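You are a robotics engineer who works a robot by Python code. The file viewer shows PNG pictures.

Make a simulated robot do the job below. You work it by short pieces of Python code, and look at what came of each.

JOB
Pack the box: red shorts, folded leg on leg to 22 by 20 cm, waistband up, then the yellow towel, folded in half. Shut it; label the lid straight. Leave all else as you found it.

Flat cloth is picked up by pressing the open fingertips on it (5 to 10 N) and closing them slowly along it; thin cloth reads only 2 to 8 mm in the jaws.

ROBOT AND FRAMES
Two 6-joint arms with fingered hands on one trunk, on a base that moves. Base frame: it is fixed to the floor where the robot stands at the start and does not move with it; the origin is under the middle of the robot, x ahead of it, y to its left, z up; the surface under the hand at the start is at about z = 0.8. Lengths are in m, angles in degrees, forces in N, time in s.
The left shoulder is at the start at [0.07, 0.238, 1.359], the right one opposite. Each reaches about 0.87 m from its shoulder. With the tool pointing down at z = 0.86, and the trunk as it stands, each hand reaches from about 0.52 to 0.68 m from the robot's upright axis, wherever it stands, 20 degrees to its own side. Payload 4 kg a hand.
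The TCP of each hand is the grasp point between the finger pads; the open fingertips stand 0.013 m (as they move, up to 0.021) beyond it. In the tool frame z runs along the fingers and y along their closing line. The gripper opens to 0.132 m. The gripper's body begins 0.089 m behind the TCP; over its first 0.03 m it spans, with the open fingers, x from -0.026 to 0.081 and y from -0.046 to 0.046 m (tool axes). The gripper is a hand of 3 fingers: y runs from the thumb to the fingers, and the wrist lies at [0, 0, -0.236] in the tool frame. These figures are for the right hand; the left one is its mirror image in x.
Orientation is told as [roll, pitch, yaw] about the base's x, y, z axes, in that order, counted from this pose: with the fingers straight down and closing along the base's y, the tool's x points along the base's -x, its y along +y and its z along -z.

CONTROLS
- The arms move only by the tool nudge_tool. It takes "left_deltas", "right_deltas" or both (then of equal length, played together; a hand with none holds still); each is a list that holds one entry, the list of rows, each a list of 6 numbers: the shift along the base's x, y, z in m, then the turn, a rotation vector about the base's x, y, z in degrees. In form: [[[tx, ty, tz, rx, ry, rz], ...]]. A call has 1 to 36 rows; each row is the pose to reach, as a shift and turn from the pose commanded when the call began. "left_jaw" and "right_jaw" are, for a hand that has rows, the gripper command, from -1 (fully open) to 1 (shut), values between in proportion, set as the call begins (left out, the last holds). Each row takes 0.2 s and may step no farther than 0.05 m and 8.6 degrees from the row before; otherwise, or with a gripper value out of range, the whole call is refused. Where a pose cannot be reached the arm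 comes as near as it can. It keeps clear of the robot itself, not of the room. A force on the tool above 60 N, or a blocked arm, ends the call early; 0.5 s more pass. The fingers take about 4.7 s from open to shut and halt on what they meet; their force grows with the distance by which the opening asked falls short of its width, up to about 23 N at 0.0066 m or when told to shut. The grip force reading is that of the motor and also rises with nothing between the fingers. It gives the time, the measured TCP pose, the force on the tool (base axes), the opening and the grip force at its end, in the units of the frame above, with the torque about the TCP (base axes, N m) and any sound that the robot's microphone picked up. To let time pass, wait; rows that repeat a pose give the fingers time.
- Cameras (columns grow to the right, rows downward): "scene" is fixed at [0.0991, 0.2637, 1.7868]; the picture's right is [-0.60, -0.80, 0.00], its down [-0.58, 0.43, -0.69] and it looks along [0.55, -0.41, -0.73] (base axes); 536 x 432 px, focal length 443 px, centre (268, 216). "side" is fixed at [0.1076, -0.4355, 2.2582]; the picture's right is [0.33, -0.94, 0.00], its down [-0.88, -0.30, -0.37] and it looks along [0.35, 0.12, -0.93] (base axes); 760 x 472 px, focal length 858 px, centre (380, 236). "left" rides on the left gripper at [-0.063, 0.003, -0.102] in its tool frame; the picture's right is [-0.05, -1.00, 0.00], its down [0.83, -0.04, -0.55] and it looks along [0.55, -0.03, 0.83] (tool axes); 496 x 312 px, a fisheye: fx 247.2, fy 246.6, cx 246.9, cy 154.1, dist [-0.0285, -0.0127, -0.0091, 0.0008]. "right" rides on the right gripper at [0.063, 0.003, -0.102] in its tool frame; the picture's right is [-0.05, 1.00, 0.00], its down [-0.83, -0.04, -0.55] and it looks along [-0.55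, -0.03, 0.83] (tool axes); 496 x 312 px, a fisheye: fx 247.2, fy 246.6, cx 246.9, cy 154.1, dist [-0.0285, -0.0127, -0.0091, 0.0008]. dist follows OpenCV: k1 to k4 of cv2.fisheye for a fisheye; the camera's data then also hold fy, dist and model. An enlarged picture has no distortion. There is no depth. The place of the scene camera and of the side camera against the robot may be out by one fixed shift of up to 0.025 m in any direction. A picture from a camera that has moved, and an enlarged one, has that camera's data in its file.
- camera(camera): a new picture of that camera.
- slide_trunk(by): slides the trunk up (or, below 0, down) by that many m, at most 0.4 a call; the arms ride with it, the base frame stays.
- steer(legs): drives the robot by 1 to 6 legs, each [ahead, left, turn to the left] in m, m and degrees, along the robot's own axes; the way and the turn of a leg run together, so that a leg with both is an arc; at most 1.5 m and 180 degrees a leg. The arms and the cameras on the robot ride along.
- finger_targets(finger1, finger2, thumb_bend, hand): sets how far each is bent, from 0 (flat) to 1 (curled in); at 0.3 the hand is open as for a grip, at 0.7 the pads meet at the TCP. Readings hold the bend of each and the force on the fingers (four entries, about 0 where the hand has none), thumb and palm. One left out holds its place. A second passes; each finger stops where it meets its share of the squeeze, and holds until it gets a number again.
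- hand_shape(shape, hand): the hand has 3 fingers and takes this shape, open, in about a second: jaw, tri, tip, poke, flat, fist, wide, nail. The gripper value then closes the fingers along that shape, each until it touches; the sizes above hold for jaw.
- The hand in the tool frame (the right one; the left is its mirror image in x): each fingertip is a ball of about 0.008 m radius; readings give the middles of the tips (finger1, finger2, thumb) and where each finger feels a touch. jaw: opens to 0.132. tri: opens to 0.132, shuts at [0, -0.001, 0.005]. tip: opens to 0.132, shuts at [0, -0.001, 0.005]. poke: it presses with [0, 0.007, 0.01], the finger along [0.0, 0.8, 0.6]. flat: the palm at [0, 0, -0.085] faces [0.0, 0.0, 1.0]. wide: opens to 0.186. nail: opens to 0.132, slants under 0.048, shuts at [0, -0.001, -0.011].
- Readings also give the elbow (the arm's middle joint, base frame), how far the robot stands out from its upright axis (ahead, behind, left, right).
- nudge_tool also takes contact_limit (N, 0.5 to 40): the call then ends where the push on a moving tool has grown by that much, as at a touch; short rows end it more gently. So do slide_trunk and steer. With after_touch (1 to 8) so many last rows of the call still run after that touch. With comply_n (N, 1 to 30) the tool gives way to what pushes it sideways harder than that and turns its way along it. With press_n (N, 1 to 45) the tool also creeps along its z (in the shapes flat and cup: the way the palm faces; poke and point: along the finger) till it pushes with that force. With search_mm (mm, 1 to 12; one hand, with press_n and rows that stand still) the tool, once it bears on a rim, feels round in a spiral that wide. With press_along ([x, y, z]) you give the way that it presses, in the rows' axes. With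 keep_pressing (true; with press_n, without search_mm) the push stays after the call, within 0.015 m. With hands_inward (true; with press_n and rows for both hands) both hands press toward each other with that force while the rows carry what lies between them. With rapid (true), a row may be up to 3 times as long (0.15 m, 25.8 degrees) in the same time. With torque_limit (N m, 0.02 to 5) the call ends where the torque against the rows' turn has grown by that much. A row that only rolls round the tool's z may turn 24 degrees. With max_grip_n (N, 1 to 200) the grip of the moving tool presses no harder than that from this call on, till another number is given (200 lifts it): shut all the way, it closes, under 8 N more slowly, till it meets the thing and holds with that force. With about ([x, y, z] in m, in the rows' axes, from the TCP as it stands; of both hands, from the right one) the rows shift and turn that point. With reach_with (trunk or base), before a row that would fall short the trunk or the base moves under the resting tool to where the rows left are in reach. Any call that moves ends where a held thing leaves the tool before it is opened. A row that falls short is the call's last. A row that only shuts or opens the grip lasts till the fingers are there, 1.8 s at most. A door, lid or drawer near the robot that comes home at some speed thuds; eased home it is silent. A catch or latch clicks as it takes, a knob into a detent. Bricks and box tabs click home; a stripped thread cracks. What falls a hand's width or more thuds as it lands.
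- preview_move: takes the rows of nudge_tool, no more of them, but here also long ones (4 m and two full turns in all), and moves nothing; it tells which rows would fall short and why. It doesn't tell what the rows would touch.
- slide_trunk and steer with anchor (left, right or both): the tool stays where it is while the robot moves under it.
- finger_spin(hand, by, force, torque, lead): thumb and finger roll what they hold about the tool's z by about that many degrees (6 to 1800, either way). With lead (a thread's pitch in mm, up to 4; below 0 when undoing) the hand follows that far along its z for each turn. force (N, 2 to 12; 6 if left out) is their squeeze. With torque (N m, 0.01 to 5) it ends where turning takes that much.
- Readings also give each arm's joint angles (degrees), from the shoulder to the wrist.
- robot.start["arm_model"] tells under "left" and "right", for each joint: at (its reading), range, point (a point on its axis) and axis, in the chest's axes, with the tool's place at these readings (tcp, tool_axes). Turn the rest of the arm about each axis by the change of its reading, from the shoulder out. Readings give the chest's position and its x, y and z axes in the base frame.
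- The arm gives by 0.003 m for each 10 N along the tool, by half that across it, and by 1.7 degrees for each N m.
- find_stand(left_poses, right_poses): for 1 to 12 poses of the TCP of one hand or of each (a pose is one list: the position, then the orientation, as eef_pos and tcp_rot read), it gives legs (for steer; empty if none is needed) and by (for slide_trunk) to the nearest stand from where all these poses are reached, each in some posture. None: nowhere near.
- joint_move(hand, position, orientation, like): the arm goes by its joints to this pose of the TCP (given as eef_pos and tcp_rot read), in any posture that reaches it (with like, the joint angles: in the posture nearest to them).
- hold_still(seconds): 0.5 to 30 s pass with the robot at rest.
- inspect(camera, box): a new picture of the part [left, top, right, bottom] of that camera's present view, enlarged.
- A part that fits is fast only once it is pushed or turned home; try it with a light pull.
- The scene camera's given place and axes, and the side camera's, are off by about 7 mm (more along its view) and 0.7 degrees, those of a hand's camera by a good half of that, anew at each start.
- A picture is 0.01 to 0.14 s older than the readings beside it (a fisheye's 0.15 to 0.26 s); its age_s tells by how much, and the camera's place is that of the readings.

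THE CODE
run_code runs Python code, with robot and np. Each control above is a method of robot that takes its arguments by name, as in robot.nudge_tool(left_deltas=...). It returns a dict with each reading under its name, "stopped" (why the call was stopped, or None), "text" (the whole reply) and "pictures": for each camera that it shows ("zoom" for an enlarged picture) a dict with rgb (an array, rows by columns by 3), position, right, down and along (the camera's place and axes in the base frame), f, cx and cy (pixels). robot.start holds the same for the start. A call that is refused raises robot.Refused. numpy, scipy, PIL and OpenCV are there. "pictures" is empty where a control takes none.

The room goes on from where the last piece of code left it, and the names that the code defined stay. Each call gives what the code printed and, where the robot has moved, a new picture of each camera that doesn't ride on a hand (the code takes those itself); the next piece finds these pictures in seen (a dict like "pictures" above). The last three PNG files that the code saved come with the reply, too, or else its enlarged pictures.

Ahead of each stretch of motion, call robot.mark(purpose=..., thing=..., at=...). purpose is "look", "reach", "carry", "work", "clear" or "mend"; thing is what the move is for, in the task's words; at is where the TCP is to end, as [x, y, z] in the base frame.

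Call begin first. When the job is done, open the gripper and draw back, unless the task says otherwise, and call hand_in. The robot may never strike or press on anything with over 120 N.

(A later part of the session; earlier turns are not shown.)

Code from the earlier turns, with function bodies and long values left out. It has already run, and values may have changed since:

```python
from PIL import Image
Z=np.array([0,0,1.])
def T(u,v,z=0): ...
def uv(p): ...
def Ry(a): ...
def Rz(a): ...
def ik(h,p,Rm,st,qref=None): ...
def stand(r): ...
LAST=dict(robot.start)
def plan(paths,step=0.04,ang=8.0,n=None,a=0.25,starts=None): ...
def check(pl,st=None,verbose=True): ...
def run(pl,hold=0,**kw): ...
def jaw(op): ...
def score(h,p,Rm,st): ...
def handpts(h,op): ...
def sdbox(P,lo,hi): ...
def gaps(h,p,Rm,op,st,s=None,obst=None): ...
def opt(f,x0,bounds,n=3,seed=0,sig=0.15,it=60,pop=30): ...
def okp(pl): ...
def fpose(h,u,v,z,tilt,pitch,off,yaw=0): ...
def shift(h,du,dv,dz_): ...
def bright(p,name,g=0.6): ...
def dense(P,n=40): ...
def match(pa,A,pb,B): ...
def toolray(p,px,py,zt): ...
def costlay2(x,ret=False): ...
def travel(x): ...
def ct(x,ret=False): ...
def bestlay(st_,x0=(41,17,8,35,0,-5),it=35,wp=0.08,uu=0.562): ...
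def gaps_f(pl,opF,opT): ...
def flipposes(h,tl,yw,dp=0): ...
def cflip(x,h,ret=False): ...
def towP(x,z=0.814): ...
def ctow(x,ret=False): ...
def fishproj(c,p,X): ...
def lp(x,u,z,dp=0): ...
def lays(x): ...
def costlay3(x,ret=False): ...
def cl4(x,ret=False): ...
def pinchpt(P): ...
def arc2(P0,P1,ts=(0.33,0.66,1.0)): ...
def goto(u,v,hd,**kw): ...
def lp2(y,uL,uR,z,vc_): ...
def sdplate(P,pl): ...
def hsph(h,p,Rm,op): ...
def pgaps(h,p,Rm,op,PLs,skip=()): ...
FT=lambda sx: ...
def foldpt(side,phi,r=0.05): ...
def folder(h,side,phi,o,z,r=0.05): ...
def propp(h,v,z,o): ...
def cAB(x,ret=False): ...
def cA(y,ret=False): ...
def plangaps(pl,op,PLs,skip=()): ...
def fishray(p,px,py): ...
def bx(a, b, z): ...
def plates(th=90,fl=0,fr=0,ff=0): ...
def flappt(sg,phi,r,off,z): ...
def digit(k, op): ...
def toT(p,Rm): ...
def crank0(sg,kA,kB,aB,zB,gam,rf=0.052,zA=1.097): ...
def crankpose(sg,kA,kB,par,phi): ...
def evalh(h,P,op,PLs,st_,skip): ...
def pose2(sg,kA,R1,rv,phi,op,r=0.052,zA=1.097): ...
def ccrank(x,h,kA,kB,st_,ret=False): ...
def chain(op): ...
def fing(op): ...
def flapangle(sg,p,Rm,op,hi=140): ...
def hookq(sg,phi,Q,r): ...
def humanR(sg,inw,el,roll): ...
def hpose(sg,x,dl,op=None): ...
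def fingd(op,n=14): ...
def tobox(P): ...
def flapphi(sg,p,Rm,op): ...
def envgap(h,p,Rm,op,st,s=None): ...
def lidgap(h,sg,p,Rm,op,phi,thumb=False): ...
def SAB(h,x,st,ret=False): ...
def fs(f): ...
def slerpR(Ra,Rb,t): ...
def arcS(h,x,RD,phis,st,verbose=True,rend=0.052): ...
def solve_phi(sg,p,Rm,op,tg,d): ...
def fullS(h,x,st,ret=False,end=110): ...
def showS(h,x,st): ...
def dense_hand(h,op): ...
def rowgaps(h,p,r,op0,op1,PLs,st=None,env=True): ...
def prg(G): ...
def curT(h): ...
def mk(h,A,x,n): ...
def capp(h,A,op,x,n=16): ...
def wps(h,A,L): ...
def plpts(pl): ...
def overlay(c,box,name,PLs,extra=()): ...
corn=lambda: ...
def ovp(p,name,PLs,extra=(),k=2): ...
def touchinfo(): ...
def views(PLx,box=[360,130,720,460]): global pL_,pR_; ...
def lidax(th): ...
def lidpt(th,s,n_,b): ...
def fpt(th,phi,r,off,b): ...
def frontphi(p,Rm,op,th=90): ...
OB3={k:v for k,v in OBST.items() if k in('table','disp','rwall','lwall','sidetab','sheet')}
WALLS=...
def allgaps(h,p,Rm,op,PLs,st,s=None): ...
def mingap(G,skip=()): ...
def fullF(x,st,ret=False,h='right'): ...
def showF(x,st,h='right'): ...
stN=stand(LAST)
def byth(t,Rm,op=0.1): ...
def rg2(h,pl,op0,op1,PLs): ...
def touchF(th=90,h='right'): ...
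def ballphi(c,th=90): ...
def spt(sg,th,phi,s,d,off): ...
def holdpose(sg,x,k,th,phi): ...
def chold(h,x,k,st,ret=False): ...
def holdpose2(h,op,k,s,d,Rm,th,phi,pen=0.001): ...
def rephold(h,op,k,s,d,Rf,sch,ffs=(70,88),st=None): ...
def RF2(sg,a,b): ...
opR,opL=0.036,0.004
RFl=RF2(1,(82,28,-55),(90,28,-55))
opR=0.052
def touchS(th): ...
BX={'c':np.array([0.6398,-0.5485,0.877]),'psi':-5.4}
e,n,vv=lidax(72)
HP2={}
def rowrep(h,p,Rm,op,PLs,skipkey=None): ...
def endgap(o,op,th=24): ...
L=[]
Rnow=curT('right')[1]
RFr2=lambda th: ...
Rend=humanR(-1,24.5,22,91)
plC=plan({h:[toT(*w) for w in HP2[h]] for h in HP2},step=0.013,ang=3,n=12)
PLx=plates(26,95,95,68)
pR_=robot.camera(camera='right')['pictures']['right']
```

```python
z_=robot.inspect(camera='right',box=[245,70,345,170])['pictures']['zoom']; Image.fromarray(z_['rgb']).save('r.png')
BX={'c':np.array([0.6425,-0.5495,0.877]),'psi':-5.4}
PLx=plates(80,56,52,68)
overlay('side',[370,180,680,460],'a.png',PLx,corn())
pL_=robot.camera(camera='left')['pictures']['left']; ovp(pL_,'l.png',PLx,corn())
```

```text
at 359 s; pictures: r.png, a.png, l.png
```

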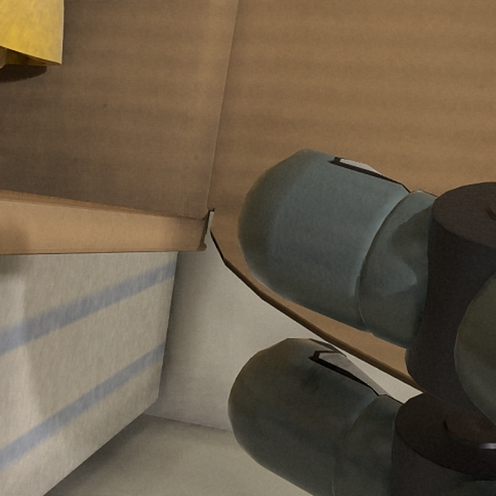

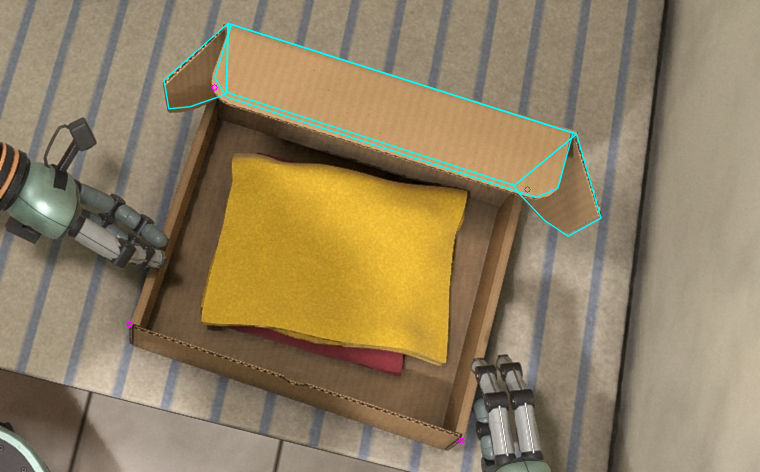

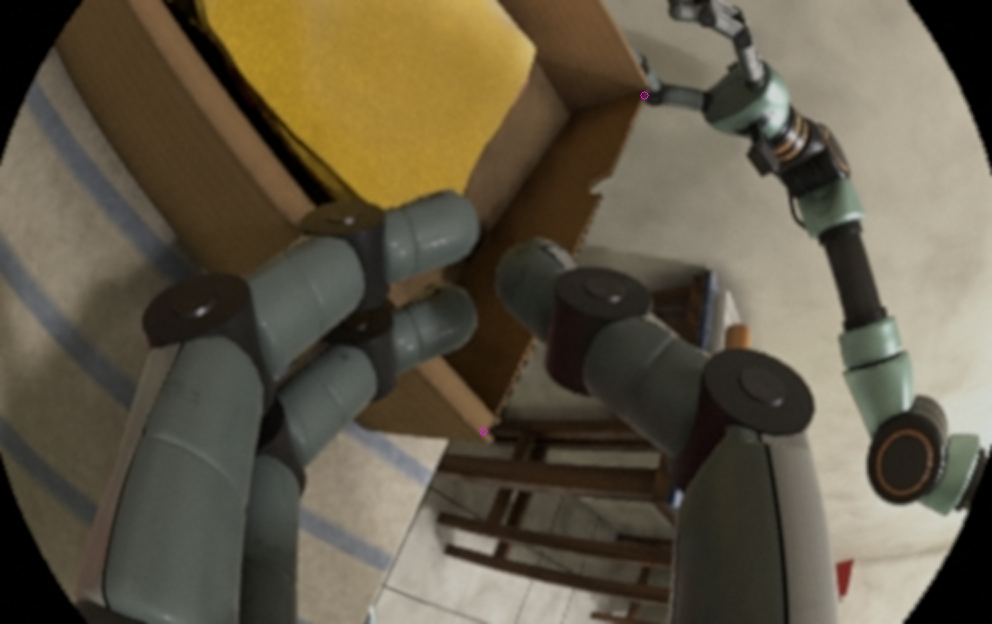

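```python
def lidR(th,gam,dl,ro):
    "left hand: z inward, tilted by gam toward the lid's inner side, by dl toward the hinge; y toward the lid's back; rolled by ro"
    e,n,vv=lidax(th); g=np.radians(gam); z=-vv*np.cos(g)+n*np.sin(g); y=-n*np.cos(g)-vv*np.sin(g); R_=np.c_[np.cross(y,z),y,z]
    return R_@Ry(dl)@Rz(ro)
def gripL(th,phi,o,op,s_t,back=0.0):
    Rm=lidR(th,*o); e,n,vv=lidax(th); tt=Rm@digit(2,op); dn=max((Rm@digit(k,op)-tt)@n for k in(0,1))
    n100=-0.009-dn; d=(n100+0.009*np.cos(np.radians(100)))/np.sin(np.radians(100))
    return spt(1,th,phi,s_t,d+0.004*np.radians(100-phi),0.009)-tt,Rm,d
def cgl(x,st,ret=False):
    op,s_t=x[:2]; c=0; out=[]; H,r=dense_hand('left',op); tipm=(H[:,2]>-0.003)
    for th,phi in((80,56),(79,100),(60,100),(42,100),(26,100)):
        t=np.clip((80-th)/54,0,1); o=x[2:5]*(1-t)+x[5:8]*t; p,Rm,d=gripL(th,phi,o,op,s_t); P=H@Rm.T+p; g={}
        for kk,v in plates(th,phi,phi,68).items():
            dd=sdplate(P,v)-r; g[kk]=(dd[H[:,2]<-0.008].min()+0.004) if kk in('lid','fL') else dd.min()
        for kk,v in WALLS.items(): g[kk]=(sdbox(tobox(P),*v)-r).min()
        sI=ik('left',*toT(p,Rm),st); g['env']=min(gaps('left',*toT(p,Rm),op,st,sI,OB3).values())-0.01; sc=score('left',*toT(p,Rm),st); kk=min(g,key=g.get)
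        e,n,vv=lidax(th); F=[p+Rm@digit(k,op)-BX['c'] for k in(0,1)]; f=max(F,key=lambda q:q@n)
        c+=sum(max(0,0.007-v) for v in g.values())*500+max(0,9-sc)*0.4+abs(d-0.045)*200+(max(0,f@vv-0.112)*300+max(0,f@e-0.235)*500+max(0,0.19-f@e)*100 if phi>90 else 0)
        out.append('%d %d %s d %.3f finger s %.3f b %.3f gap %s %.3f sc %.0f %s'%(th,phi,p.round(3),d,f@e,f@vv,kk,g[kk],sc,None if sI is None else sI['q'].round(0)))
    c+=0.03*np.abs(x[2:5]-x[5:8]).sum()
    return out if ret else c
stN=stand(LAST); GL={}
for nm_,st_ in(('now',stN),('1.45',(*stN[:3],1.45))):
    y,x=opt(lambda x:cgl(x,st_),[0.056,0.205,40,0,0,40,0,0],[(0.04,0.09),(0.19,0.215)]+[(25,60),(-45,45),(-35,35)]*2,sig=0.15,it=35,pop=24); GL[nm_]=x; print(nm_,round(y,1),x.round(3)); print('\n'.join('    '+s for s in cgl(x,st_,True)))
```

```text
now 0.2 [  0.052   0.213  35.359 -11.34    3.153  34.882 -14.999   3.251]
    80 56 [ 0.617 -0.376  1.087] d 0.045 finger s 0.205 b 0.144 gap fL 0.017 sc 15 [  23.   23.   63.  117. -100.  -12.]
    79 100 [ 0.6   -0.408  1.084] d 0.045 finger s 0.205 b 0.111 gap fL 0.021 sc 17 [ 24.  19.  64. 113. -98. -12.]
    60 100 [ 0.536 -0.402  1.054] d 0.045 finger s 0.205 b 0.111 gap fL 0.021 sc 13 [ 12.  18.  84. -77.  92. 159.]
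    42 100 [ 0.487 -0.397  1.008] d 0.045 finger s 0.205 b 0.111 gap fL 0.021 sc 26 [  3.  15.  95. -90.  88. 146.]
    26 100 [ 0.458 -0.394  0.957] d 0.045 finger s 0.205 b 0.111 gap fL 0.021 sc 30 [ -4.  11. 100.  78. -85. -48.]
1.45 0.2 [ 0.059  0.207 41.534  9.466 -2.88  41.685  6.059 -2.941]
    80 56 [ 0.619 -0.382  1.079] d 0.045 finger s 0.215 b 0.135 gap fL 0.019 sc 13 [  27.   21.   56.   91. -102.  -13.]
    79 100 [ 0.601 -0.413  1.076] d 0.045 finger s 0.215 b 0.102 gap fL 0.021 sc 15 [  27.   17.   58.   87. -100.  -12.]
    60 100 [ 0.54  -0.408  1.047] d 0.045 finger s 0.215 b 0.102 gap fL 0.021 sc 24 [ 11.  14.  85.  77. -91. -16.]
    42 100 [ 0.493 -0.403  1.003] d 0.045 finger s 0.215 b 0.102 gap fL 0.021 sc 32 [ -1.   9.  98.  62. -83. -27.]
    26 100 [ 0.464 -0.401  0.953] d 0.045 finger s 0.215 b 0.102 gap fL 0.021 sc 22 [-10.   1. 101.  49. -73. -42.]
at 359 s; pictures: none, as the robot has not moved
```

```python
def mixhand(h,opf,opt_):
    Hf=handpts(h,opf); Ht=handpts(h,opt_); H=Hf.copy(); H[12:18]=Ht[12:18]; Q,r=fingd(opf,6); Q2,r2=fingd(opt_,6); Tq=Q2[:11].copy(); Tq[:,0]=0; Tq[:,1]*=-1
    return np.vstack([H[:,:3],Q,Tq]),np.r_[H[:,3],r,r2[:11]]
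def topL(th,o,op,s_f,b_f,lift=0.0):
    Rm=lidR(th,*o); e,n,vv=lidax(th); k=max((0,1),key=lambda k:(Rm@digit(k,op))@n); return lidpt(th,s_f,-0.009-lift,b_f)-Rm@digit(k,op),Rm
def rep3(h,p,Rm,opf,opt_,PLs,st=None):
    H,r=mixhand(h,opf,opt_); P=H@Rm.T+p; B=tobox(P); g={}; st=st or stand(LAST)
    for kk,v in PLs.items(): g[kk]=(sdplate(P,v)-r).min()
    for kk,v in WALLS.items(): g[kk]=(sdbox(B,*v)-r).min()
    g['tab']=(sdbox(P,*OB3['table'])-r).min(); sI=ik(h,*toT(p,Rm),st); g.update({k:v for k,v in gaps(h,*toT(p,Rm),opf,st,sI,OB3).items() if k!='table'})
    return '%s sc %.0f %s %s'%(p.round(3),score(h,*toT(p,Rm),st),{k_:round(v*1000) for k_,v in g.items() if v<0.016},None if sI is None else sI['q'].round(0))
for gam in(40,48,55):
    for dl in(-15,-25,-35):
        for th in(13,0): print(gam,dl,th,rep3('left',*topL(th,(gam,dl,3),0.052,0.205,0.113),0.052,0.13,plates(th,90,90,95)))
```

```text
40 -15 13 [ 0.446 -0.389  0.913] sc 29 {'lid': 0, 'lw': 10} [ -8.   6. 103.  62. -84. -55.]
40 -15 0 [ 0.443 -0.389  0.864] sc 24 {'lid': 0, 'lw': 10, 'tab': -3} [-12.   2. 102.  52. -76. -69.]
40 -25 13 [ 0.447 -0.388  0.913] sc 24 {'lid': 0, 'lw': 11} [ -1.   8.  93.  70. -91. -59.]
40 -25 0 [ 0.445 -0.388  0.865] sc 27 {'lid': 0, 'lw': 11, 'tab': -3} [ -5.   4.  94.  59. -84. -71.]
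40 -35 13 [ 0.449 -0.388  0.914] sc 16 {'lid': 0, 'lw': 12} [  6.   8.  82.  74. -99. -63.]
40 -35 0 [ 0.446 -0.387  0.866] sc 22 {'lid': 0, 'lw': 12, 'tab': -2} [  2.   5.  84.  63. -93. -74.]
48 -15 13 [ 0.447 -0.387  0.917] sc 23 {'lid': 0} [ -4.   4. 105.  54. -92. -49.]
48 -15 0 [ 0.443 -0.386  0.868] sc 17 {'lid': 0, 'tab': 7} [-10.  -1. 105.  41. -83. -62.]
48 -25 13 [ 0.449 -0.386  0.917] sc 17 {'lid': 0} [  2.   6.  95.  62. -98. -52.]
48 -25 0 [ 0.445 -0.386  0.869] sc 24 {'lid': 0, 'tab': 8} [ -4.   2.  97.  50. -90. -63.]
48 -35 13 [ 0.45  -0.385  0.918] sc 11 {'lid': 0} [   8.    6.   83.   68. -104.  -56.]
48 -35 0 [ 0.447 -0.385  0.87 ] sc 18 {'lid': 0, 'tab': 9} [  3.   4.  87.  56. -97. -66.]
55 -15 13 [ 0.448 -0.385  0.92 ] sc 15 {'lid': 0} [  -1.    1.  105.   47. -100.  -46.]
55 -15 0 [ 0.444 -0.384  0.872] sc 10 {'lid': 0} [ -8.  -5. 107.  32. -90. -59.]
55 -25 13 [ 0.45  -0.384  0.921] sc 11 {'lid': 0} [   4.    4.   96.   56. -104.  -47.]
55 -25 0 [ 0.445 -0.384  0.873] sc 18 {'lid': 0} [ -2.  -1.  99.  42. -97. -58.]
55 -35 13 [ 0.452 -0.384  0.922] sc 6 {'lid': 0} [  10.    5.   84.   63. -109.  -51.]
55 -35 0 [ 0.447 -0.383  0.874] sc 13 {'lid': 0} [   5.    2.   89.   49. -102.  -60.]
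at 359 s; pictures: none, as the robot has not moved
```

```python
bdir=Rz(BX['psi'])@[0,1.,0]; adir=Rz(BX['psi'])@[1.,0,0]
opL=0.052; xg=GL['now']; oLf=lambda th:(35.4,np.interp(th,[26,80],[-15,-11.3]),3.2)
SCH=[(80,56),(80,68),(79.5,82),(78.5,100),(72,101),(62,101),(52,100),(42,97),(31,94)]
RFr=lambda th: slerpR(humanR(-1,13,39,62),humanR(-1,24,26,88),np.clip((80-th)/50,0,1))
HP={'left':[],'right':[]}
for th,ph in SCH:
    p,Rm,d=gripL(th,ph,oLf(th),opL,0.212-0.002*np.clip((80-th)/10,0,1)); HP['left'].append((p,Rm)); print('L',th,ph,rowrep('left',p,Rm,opL,plates(th,ph,ph,68),('fL','lid')))
for th,ph in SCH:
    ph=ph-4 if ph==56 else ph
    p,Rm,q=holdpose2('right',opR,0,0.212-0.002*np.clip((80-th)/10,0,1),0.045,RFr(th),th,ph); HP['right'].append((p,Rm)); print('R',th,ph,q.round(3),rowrep('right',p,Rm,opR,plates(th,ph,ph,68),('fR',)))
PRE={'left':(HP['left'][0][0]+bdir*0.006,HP['left'][0][1]),'right':(HP['right'][0][0]-bdir*0.007,HP['right'][0][1])}
pL0,RL0=curT('left'); pR0,RR0=curT('right')
WL=[(np.array([0.50,-0.338,0.985]),slerpR(RL0,PRE['left'][1],0.3)),(np.array([0.585,-0.318,1.07]),slerpR(RL0,PRE['left'][1],0.75)),(np.array([0.624,-0.345,1.088]),slerpR(RL0,PRE['left'][1],0.97)),PRE['left']]
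WR=[(np.array([0.44,-0.728,0.965]),slerpR(RR0,PRE['right'][1],0.45)),(PRE['right'][0]-adir*0.03-bdir*0.012-Z*0.008,slerpR(RR0,PRE['right'][1],0.95)),PRE['right']]
plH=plan({'right':[toT(*w) for w in WR],'left':[toT(*w) for w in WL]},step=0.032,ang=8,n=14); ok=check(plH)
rg2('right',plH,opR,opR,plates(80,56,52,68)); rg2('left',plH,0.004,opL,plates(80,56,52,68))
```

```text
L 80 56 [ 0.617 -0.376  1.086] sc 15 {}
L 80 68 [ 0.611 -0.384  1.085] sc 16 {}
L 79.5 82 [ 0.604 -0.394  1.084] sc 17 {}
L 78.5 100 [ 0.598 -0.408  1.082] sc 17 {}
L 72 101 [ 0.576 -0.406  1.073] sc 20 {}
L 62 101 [ 0.543 -0.403  1.056] sc 13 {}
L 52 100 [ 0.514 -0.4    1.034] sc 19 {}
L 42 97 [ 0.49  -0.395  1.007] sc 26 {}
L 31 94 [ 0.468 -0.391  0.973] sc 29 {}
R 80 52 [0.012 0.034 0.005] [ 0.532 -0.727  1.056] sc 19 {'fR': 10}
R 80 68 [0.012 0.034 0.005] [ 0.523 -0.717  1.054] sc 24 {'fR': 12}
R 79.5 82 [0.012 0.034 0.005] [ 0.518 -0.706  1.053] sc 25 {'fR': 14}
R 78.5 100 [0.012 0.034 0.005] [ 0.517 -0.692  1.051] sc 24 {'fR': 14, 'fF': 15}
R 72 101 [0.012 0.034 0.005] [ 0.496 -0.692  1.038] sc 27 {'fR': 12, 'fF': 13}
R 62 101 [0.012 0.034 0.005] [ 0.468 -0.693  1.015] sc 30 {'fR': 9, 'fF': 10}
R 52 100 [0.012 0.034 0.005] [ 0.444 -0.695  0.987] sc 24 {'fR': 7, 'fF': 10}
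R 42 97 [0.012 0.034 0.005] [ 0.424 -0.699  0.956] sc 18 {'fR': 6, 'fF': 11}
R 31 94 [0.012 0.034 0.005] [ 0.41  -0.703  0.918] sc 10 {'fR': 6, 'fF': 12, 'front': 15, 'rw': 7}
 plan right rows 16 margin 26 maxdq 8 v range -0.78 -0.53 bad [] qend [ 36.   3.  75.  42. -77. -20.] elbow [ 0.13 -0.55  1.12]
 plan left rows 16 margin 15 maxdq 12 v range -0.20 0.13 bad [] qend [  23.   24.   63.  117. -100.  -12.] elbow [ 0.5  -0.04  1.1 ]
rw:6 rw:8 rw:13 rwall:16 rwall:16 rwall:17 rwall:18 rwall:18 rwall:19 rwall:20 fR:14 fR:2 fR:-1 fR:2 fR:4 fR:5
lw:25 lw:31 lw:41 lw:57 fL:42 fL:25 fL:12 fL:2 fL:10 fL:21 sheet:27 sheet:28 fL:25 fL:16 fL:7 fL:3
at 359 s; pictures: none, as the robot has not moved
```

```python
WL=[(np.array([0.495,-0.328,0.985]),slerpR(RL0,PRE['left'][1],0.3)),(np.array([0.578,-0.308,1.07]),slerpR(RL0,PRE['left'][1],0.72)),(np.array([0.624,-0.343,1.088]),slerpR(RL0,PRE['left'][1],0.97)),PRE['left']]
WR=[(np.array([0.44,-0.728,0.965]),slerpR(RR0,PRE['right'][1],0.55)),(PRE['right'][0]-adir*0.032-bdir*0.016-Z*0.008,humanR(-1,11,39,64)),(PRE['right'][0]-adir*0.01-bdir*0.008,humanR(-1,12,39,62)),PRE['right']]
plH=plan({'right':[toT(*w) for w in WR],'left':[toT(*w) for w in WL]},step=0.032,ang=8,n=14); ok=check(plH)
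rg2('right',plH,opR,opR,plates(80,56,52,68)); rg2('left',plH,0.004,opL,plates(80,56,52,68))
if ok and okp(plH):
    robot.mark(purpose='mend',thing='the lid, which slipped back open: take its side flaps anew',at=T(*PRE['left'][0]).tolist())
    run(plH,left_jaw=jaw(opL))
    PLx=plates(80,56,52,68)
    overlay('side',[360,130,720,460],'a.png',PLx,corn()); pR_=robot.camera(camera='right')['pictures']['right']; ovp(pR_,'r.png',PLx,corn()); pL_=robot.camera(camera='left')['pictures']['left']; ovp(pL_,'l.png',PLx,corn())
```

```text
plan right rows 17 margin 26 maxdq 9 v range -0.77 -0.53 bad [] qend [ 36.   3.  75.  42. -77. -20.] elbow [ 0.13 -0.55  1.12]
 plan left rows 17 margin 15 maxdq 12 v range -0.20 0.15 bad [] qend [  23.   24.   63.  117. -100.  -12.] elbow [ 0.5  -0.04  1.1 ]
rw:5 rw:7 rw:11 rwall:19 rwall:20 rwall:21 rwall:22 rwall:22 rwall:23 rwall:23 fR:22 fR:12 fR:4 fR:4 fR:5 fR:5 fR:5
lw:25 lw:30 lw:40 lw:56 fL:54 fL:40 fL:27 fL:16 fL:14 fL:21 fL:30 sheet:23 sheet:29 fL:24 fL:15 fL:7 fL:3
t=362.4 stopped=None base [ 0.1016 -0.1676  1.3611] hd -42.8
  right uvz [ 0.532  -0.7332  1.0559] yaw,roll,pitch [-113.3    5.9  -51. ] F [0.1 0.1 0.1] open 0.0522 grip 0.0 ff [0.1, 0.0, 0.1, 0.0, 0.1, 0.0] q [35.2, 3.5, 0.0, 76.3, 41.7, -77.0, -20.2]
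  left uvz [ 0.6184 -0.37    1.0862] yaw,roll,pitch [162.5 -47.7  98.4] F [-1.3  2.3  1.4] open 0.0517 grip 0.1 ff [0.1, 0.0, 0.0, 0.0, 0.0, 0.0] q [21.7, 24.6, 0.0, 64.6, 118.2, -99.4, -12.2]
   left joints allow a turn about the tool's z of: [160.0, -180.0] | right joints allow a turn about the tool's z of: [190.0, -150.0]
at 362 s; pictures: scene, side, a.png, r.png, l.png
```

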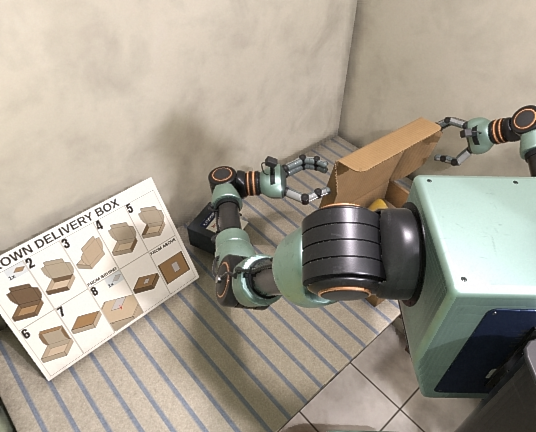

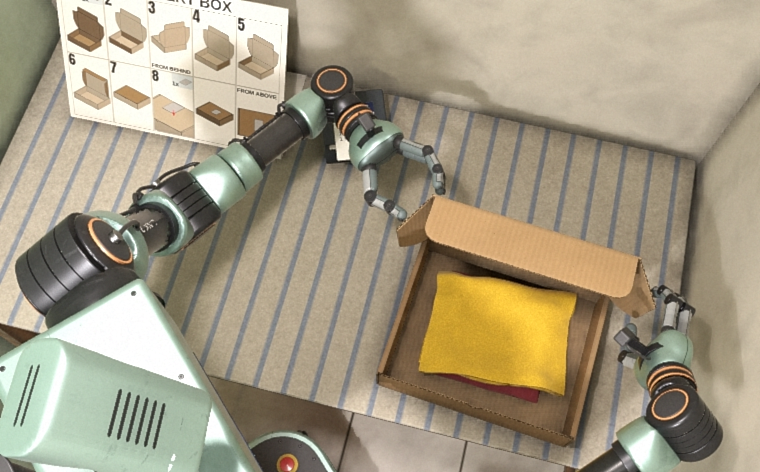

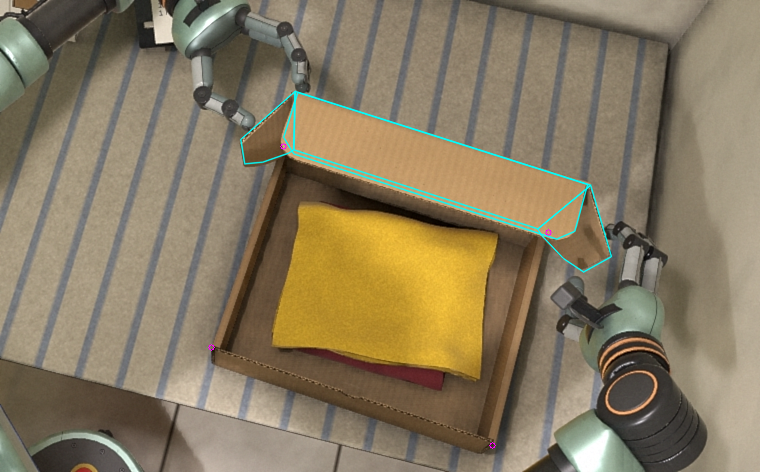

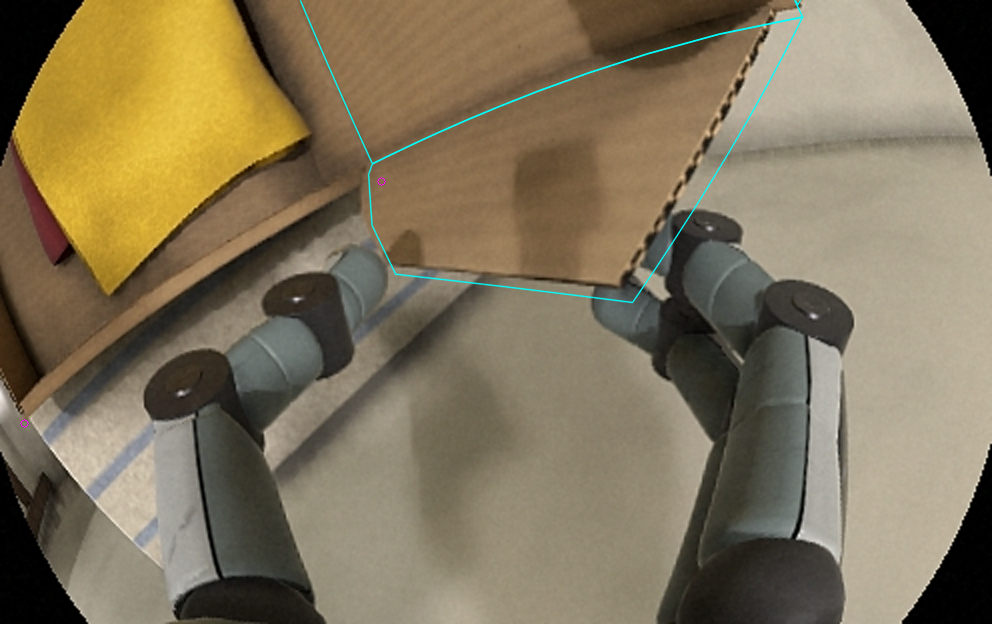

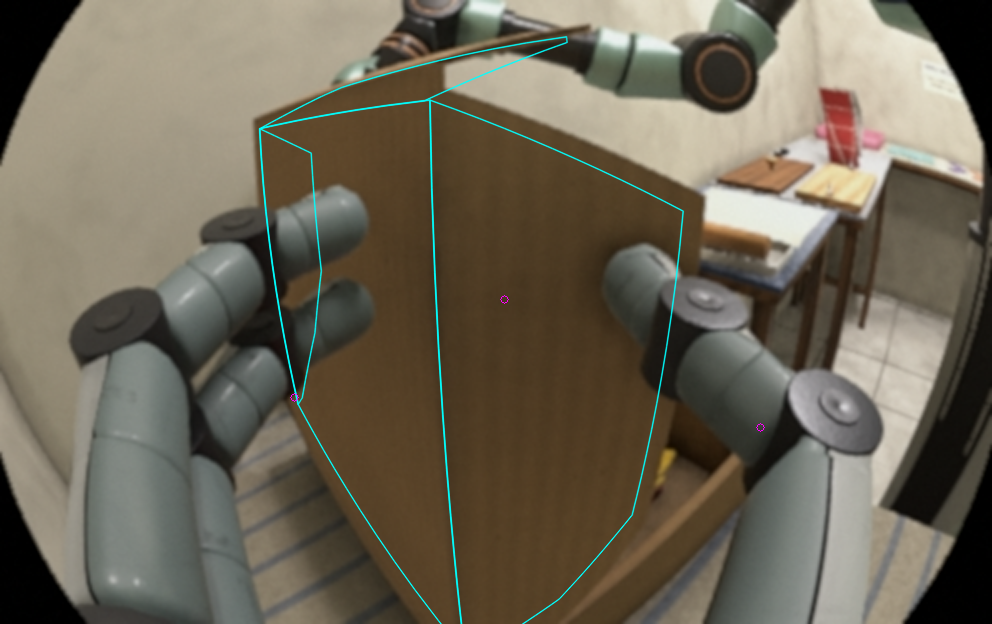

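```python
plC=plan({h:[toT(*w) for w in HP[h][:6]] for h in HP},step=0.013,ang=3,n=10); assert check(plC)
robot.mark(purpose='work',thing='lower the lid with its side flaps held in',at=T(*HP['left'][-1][0]).tolist())
F0={h:np.array(LAST[h+'_force']) for h in HP}
run(plC,contact_limit=12); touchS(62); print({h:uv(np.array(LAST[h+'_force'])-F0[h]).round(1) for h in HP})
PLx=plates(62,101,101,68)
overlay('side',[360,130,720,460],'a.png',PLx,corn()); pR_=robot.camera(camera='right')['pictures']['right']; ovp(pR_,'r.png',PLx,corn()); pL_=robot.camera(camera='left')['pictures']['left']; ovp(pL_,'l.png',PLx,corn())
```

```text
plan left rows 13 margin 15 maxdq 3 v range -0.23 -0.03 bad [] qend [ 13.  18.  82. 104. -93. -20.] elbow [ 0.45 -0.03  1.07]
 plan right rows 13 margin 24 maxdq 3 v range -0.76 -0.51 bad [] qend [ 19.   9.  89.  54. -73. -34.] elbow [ 0.05 -0.52  1.07]
t=367.4 stopped=None base [ 0.1008 -0.1675  1.3611] hd -42.8
  left uvz [ 0.5435 -0.403   1.0567] yaw,roll,pitch [159.1 -47.   83.2] F [-0.5  6.3  2.7] open 0.0515 grip 0.0 ff [0.0, 0.0, 0.1, 0.1, 3.9, 0.1] q [13.3, 18.8, 0.0, 82.2, 104.1, -92.8, -20.3]
  right uvz [ 0.4677 -0.694   1.0157] yaw,roll,pitch [-102.9    8.9  -55.7] F [ 0.3 -4.2  1.7] open 0.0517 grip 0.1 ff [4.2, 0.0, 0.0, 0.1, 0.0, 0.0] q [19.4, 9.2, 0.0, 89.8, 53.4, -73.5, -33.6]
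   left joints allow a turn about the tool's z of: [150.0, -190.0] | right joints allow a turn about the tool's z of: [200.0, -130.0]
left 2 [ 0.0008 -0.0298  0.0097] s 0.2110 d 0.0452 ang 97.9 F(e,n,b) [ 2.9 -0.3  6.2]
right 0 [0.0172 0.0324 0.0129] s 0.2048 d 0.0414 ang 98.1 F(e,n,b) [ 1.2 -1.4 -4.2]
{'left': array([0.8, 3.9, 1.3]), 'right': array([ 0.2, -4.3,  1.6])}
at 367 s; pictures: scene, side, a.png, r.png, l.png
```

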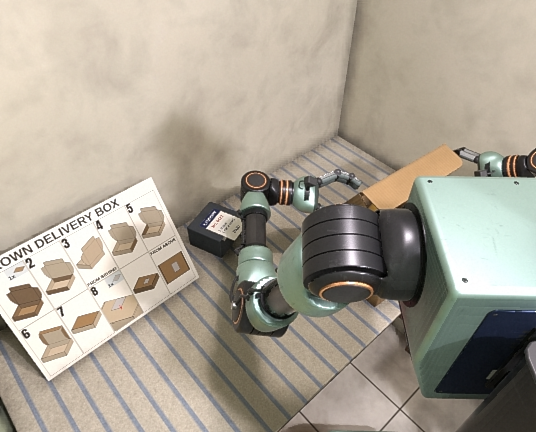

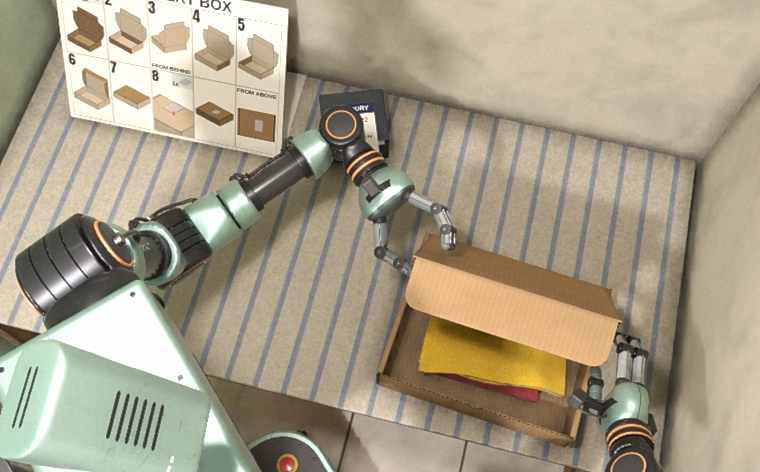

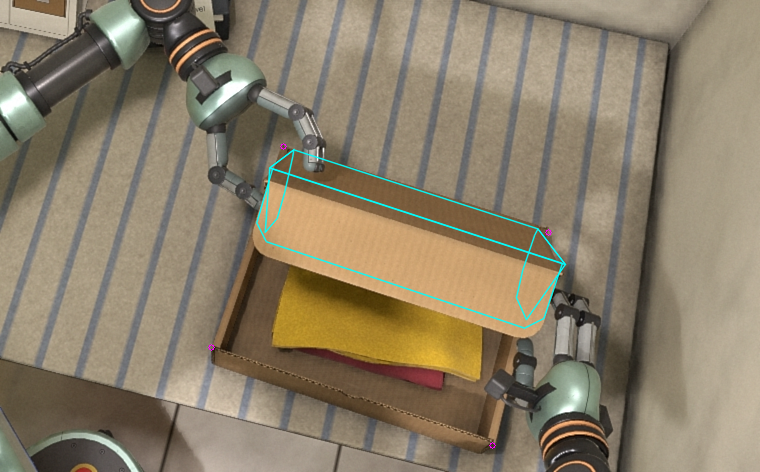

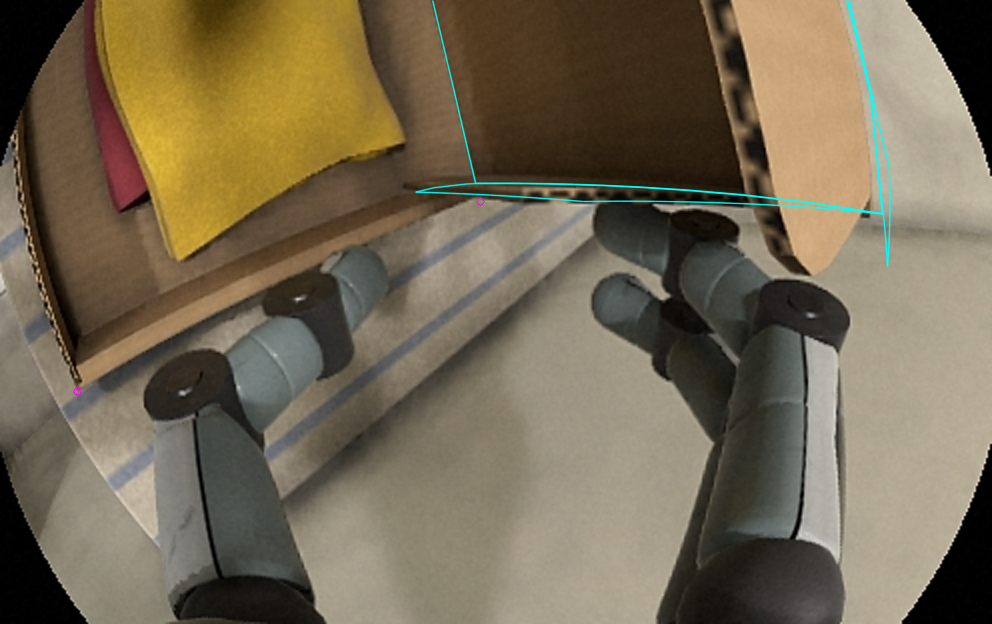

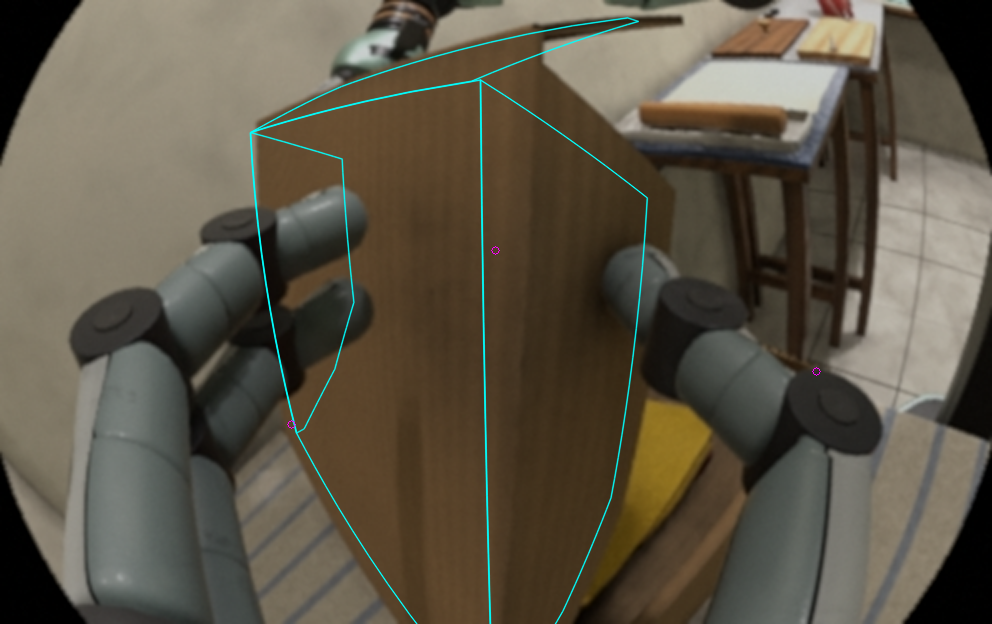

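```python
plC=plan({h:[toT(*w) for w in HP[h][6:8]] for h in HP},step=0.013,ang=3,n=6); assert check(plC)
run(plC,contact_limit=9); touchS(42); print({h:uv(np.array(LAST[h+'_force'])-F0[h]).round(1) for h in HP})
PLx=plates(42,97,97,68)
overlay('side',[360,130,720,460],'a.png',PLx,corn()); pR_=robot.camera(camera='right')['pictures']['right']; ovp(pR_,'r.png',PLx,corn()); pL_=robot.camera(camera='left')['pictures']['left']; ovp(pL_,'l.png',PLx,corn())
```

```text
plan left rows 9 margin 22 maxdq 2 v range -0.23 -0.01 bad [] qend [  3.  16.  95.  91. -88. -34.] elbow [ 0.4  -0.01  1.05]
 plan right rows 9 margin 33 maxdq 4 v range -0.75 -0.52 bad [] qend [ 14.  16.  81.  71. -68. -62.] elbow [ 0.01 -0.52  1.07]
t=371.0 stopped=None base [ 0.1004 -0.1677  1.3611] hd -42.8
  left uvz [ 0.4894 -0.3953  1.0064] yaw,roll,pitch [154.7 -47.6  67.7] F [0.5 3.4 2.2] open 0.0522 grip 0.0 ff [0.0, 0.6, 0.0, 0.0, 1.9, 0.1] q [2.5, 16.0, 0.0, 95.3, 90.9, -87.9, -33.8]
  right uvz [ 0.4237 -0.6985  0.9551] yaw,roll,pitch [-90.4  13.7 -60.3] F [ 0.2 -2.2  0.9] open 0.0521 grip 0.1 ff [2.5, 0.1, 0.0, 0.0, 0.0, 0.0] q [14.1, 15.6, 0.0, 81.0, 71.1, -67.6, -62.1]
   left joints allow a turn about the tool's z of: [130.0, -200.0] | right joints allow a turn about the tool's z of: [230.0, -110.0]
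left 1 [0.0118 0.0279 0.0087] s 0.2028 d 0.0382 ang -177.7 F(e,n,b) [ 1.3 -1.8  3.4]
left 2 [ 0.0021 -0.0308  0.0104] s 0.2094 d 0.0471 ang 95.1 F(e,n,b) [ 1.3 -1.8  3.4]
right 0 [0.0169 0.0342 0.0115] s 0.2053 d 0.0447 ang 95.2 F(e,n,b) [ 0.3 -0.9 -2.2]
{'left': array([1.8, 1. , 0.8]), 'right': array([ 0.1, -2.3,  0.8])}
at 371 s; pictures: scene, side, a.png, r.png, l.png
```

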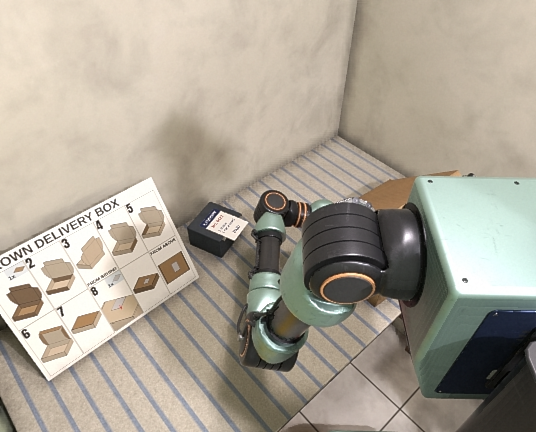

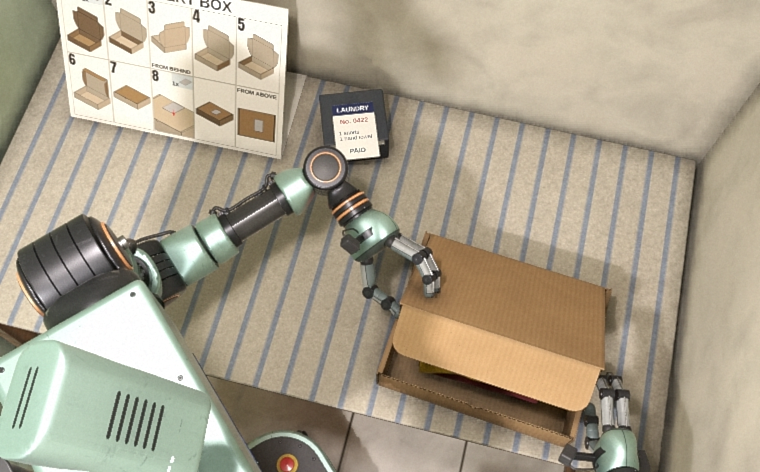

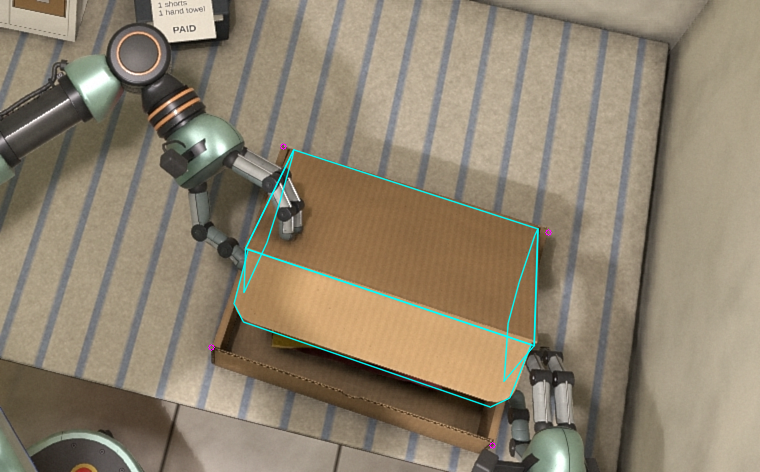

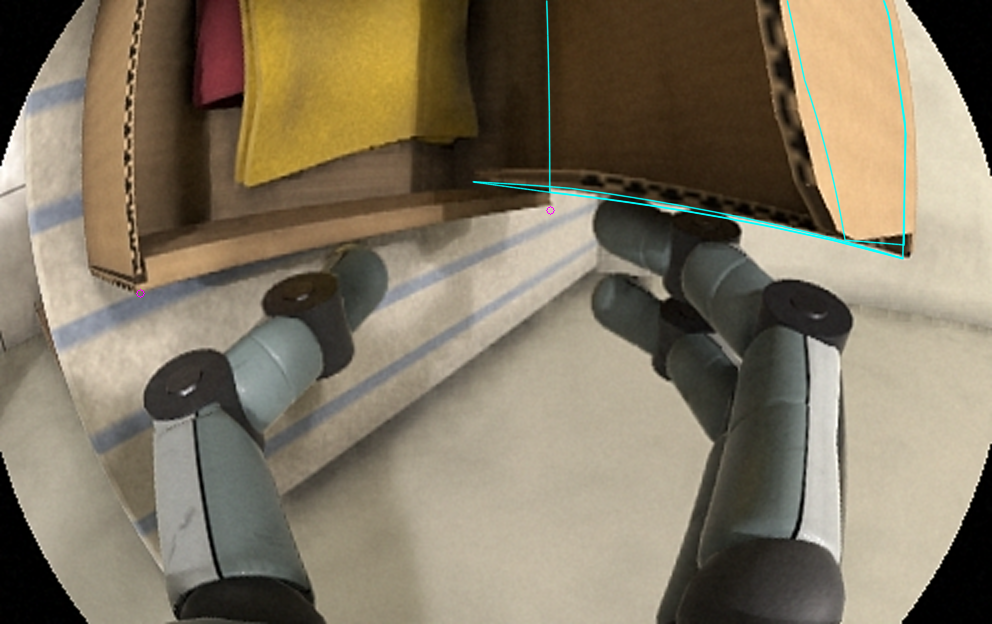

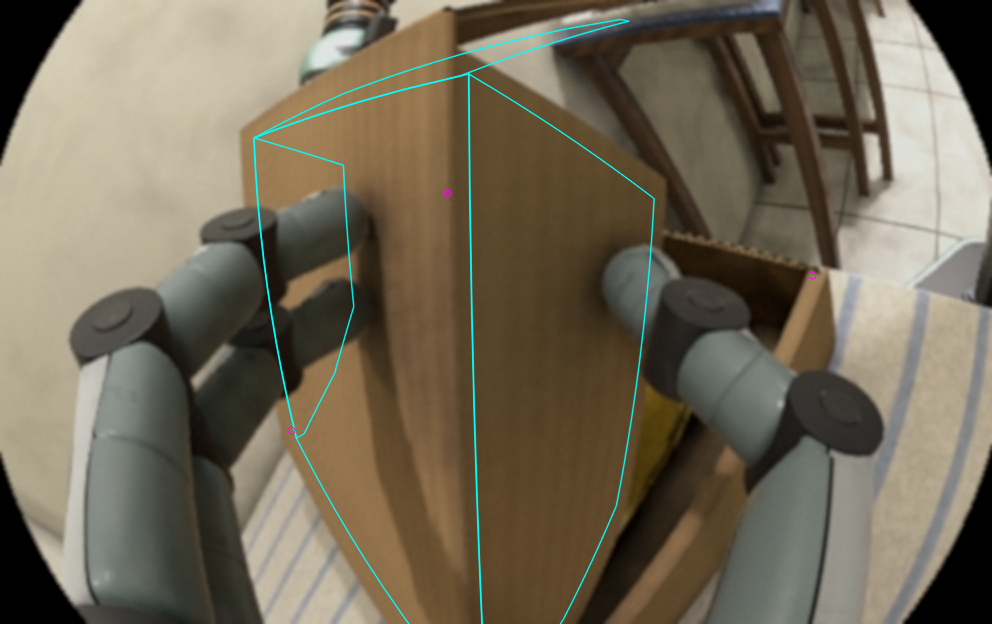

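```python
plC=plan({h:[toT(*w) for w in HP[h][8:]] for h in HP},step=0.013,ang=3,n=5); assert check(plC)
run(plC,contact_limit=9); touchS(31); print({h:uv(np.array(LAST[h+'_force'])-F0[h]).round(1) for h in HP})
PLx=plates(31,94,94,68)
overlay('side',[360,200,700,470],'a.png',PLx,corn()); pR_=robot.camera(camera='right')['pictures']['right']; ovp(pR_,'r.png',PLx,corn()); pL_=robot.camera(camera='left')['pictures']['left']; ovp(pL_,'l.png',PLx,corn())
```

```text
plan left rows 5 margin 27 maxdq 2 v range -0.22 0.00 bad [] qend [ -2.  13.  99.  82. -86. -43.] elbow [0.38 0.   1.05]
 plan right rows 5 margin 39 maxdq 5 v range -0.77 -0.52 bad [] qend [ 15.  17.  70.  79. -67. -80.] elbow [ 0.01 -0.53  1.07]
t=373.1 stopped=None base [ 0.1006 -0.1679  1.3611] hd -42.8
  left uvz [ 0.4684 -0.3912  0.9729] yaw,roll,pitch [152.7 -47.3  58.7] F [0.8 3.2 2.3] open 0.0519 grip 0.0 ff [0.0, 1.6, 0.0, 0.0, 2.1, 0.0] q [-2.3, 13.5, 0.0, 99.3, 82.3, -86.0, -42.7]
  right uvz [ 0.4101 -0.7037  0.918 ] yaw,roll,pitch [-84.   16.7 -62.7] F [ 0.7 -2.8  0.1] open 0.0521 grip 0.0 ff [2.6, 0.0, 0.1, 0.0, 0.1, 0.0] q [15.5, 16.6, 0.0, 69.8, 79.5, -67.9, -80.9]
   left joints allow a turn about the tool's z of: [130.0, -210.0] | right joints allow a turn about the tool's z of: [250.0, -90.0]
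left 1 [0.012  0.0289 0.0086] s 0.2029 d 0.0370 ang -175.5 F(e,n,b) [ 0.8 -2.2  3.3]
left 2 [ 0.0012 -0.0307  0.0101] s 0.2105 d 0.0458 ang 91.9 F(e,n,b) [ 0.8 -2.2  3.3]
right 0 [0.0164 0.0352 0.0127] s 0.2046 d 0.0441 ang 91.6 F(e,n,b) [-0.7 -0.6 -2.7]
{'left': array([2.1, 0.9, 0.9]), 'right': array([ 0.6, -2.9,  0. ])}
at 373 s; pictures: scene, side, a.png, r.png, l.png
```

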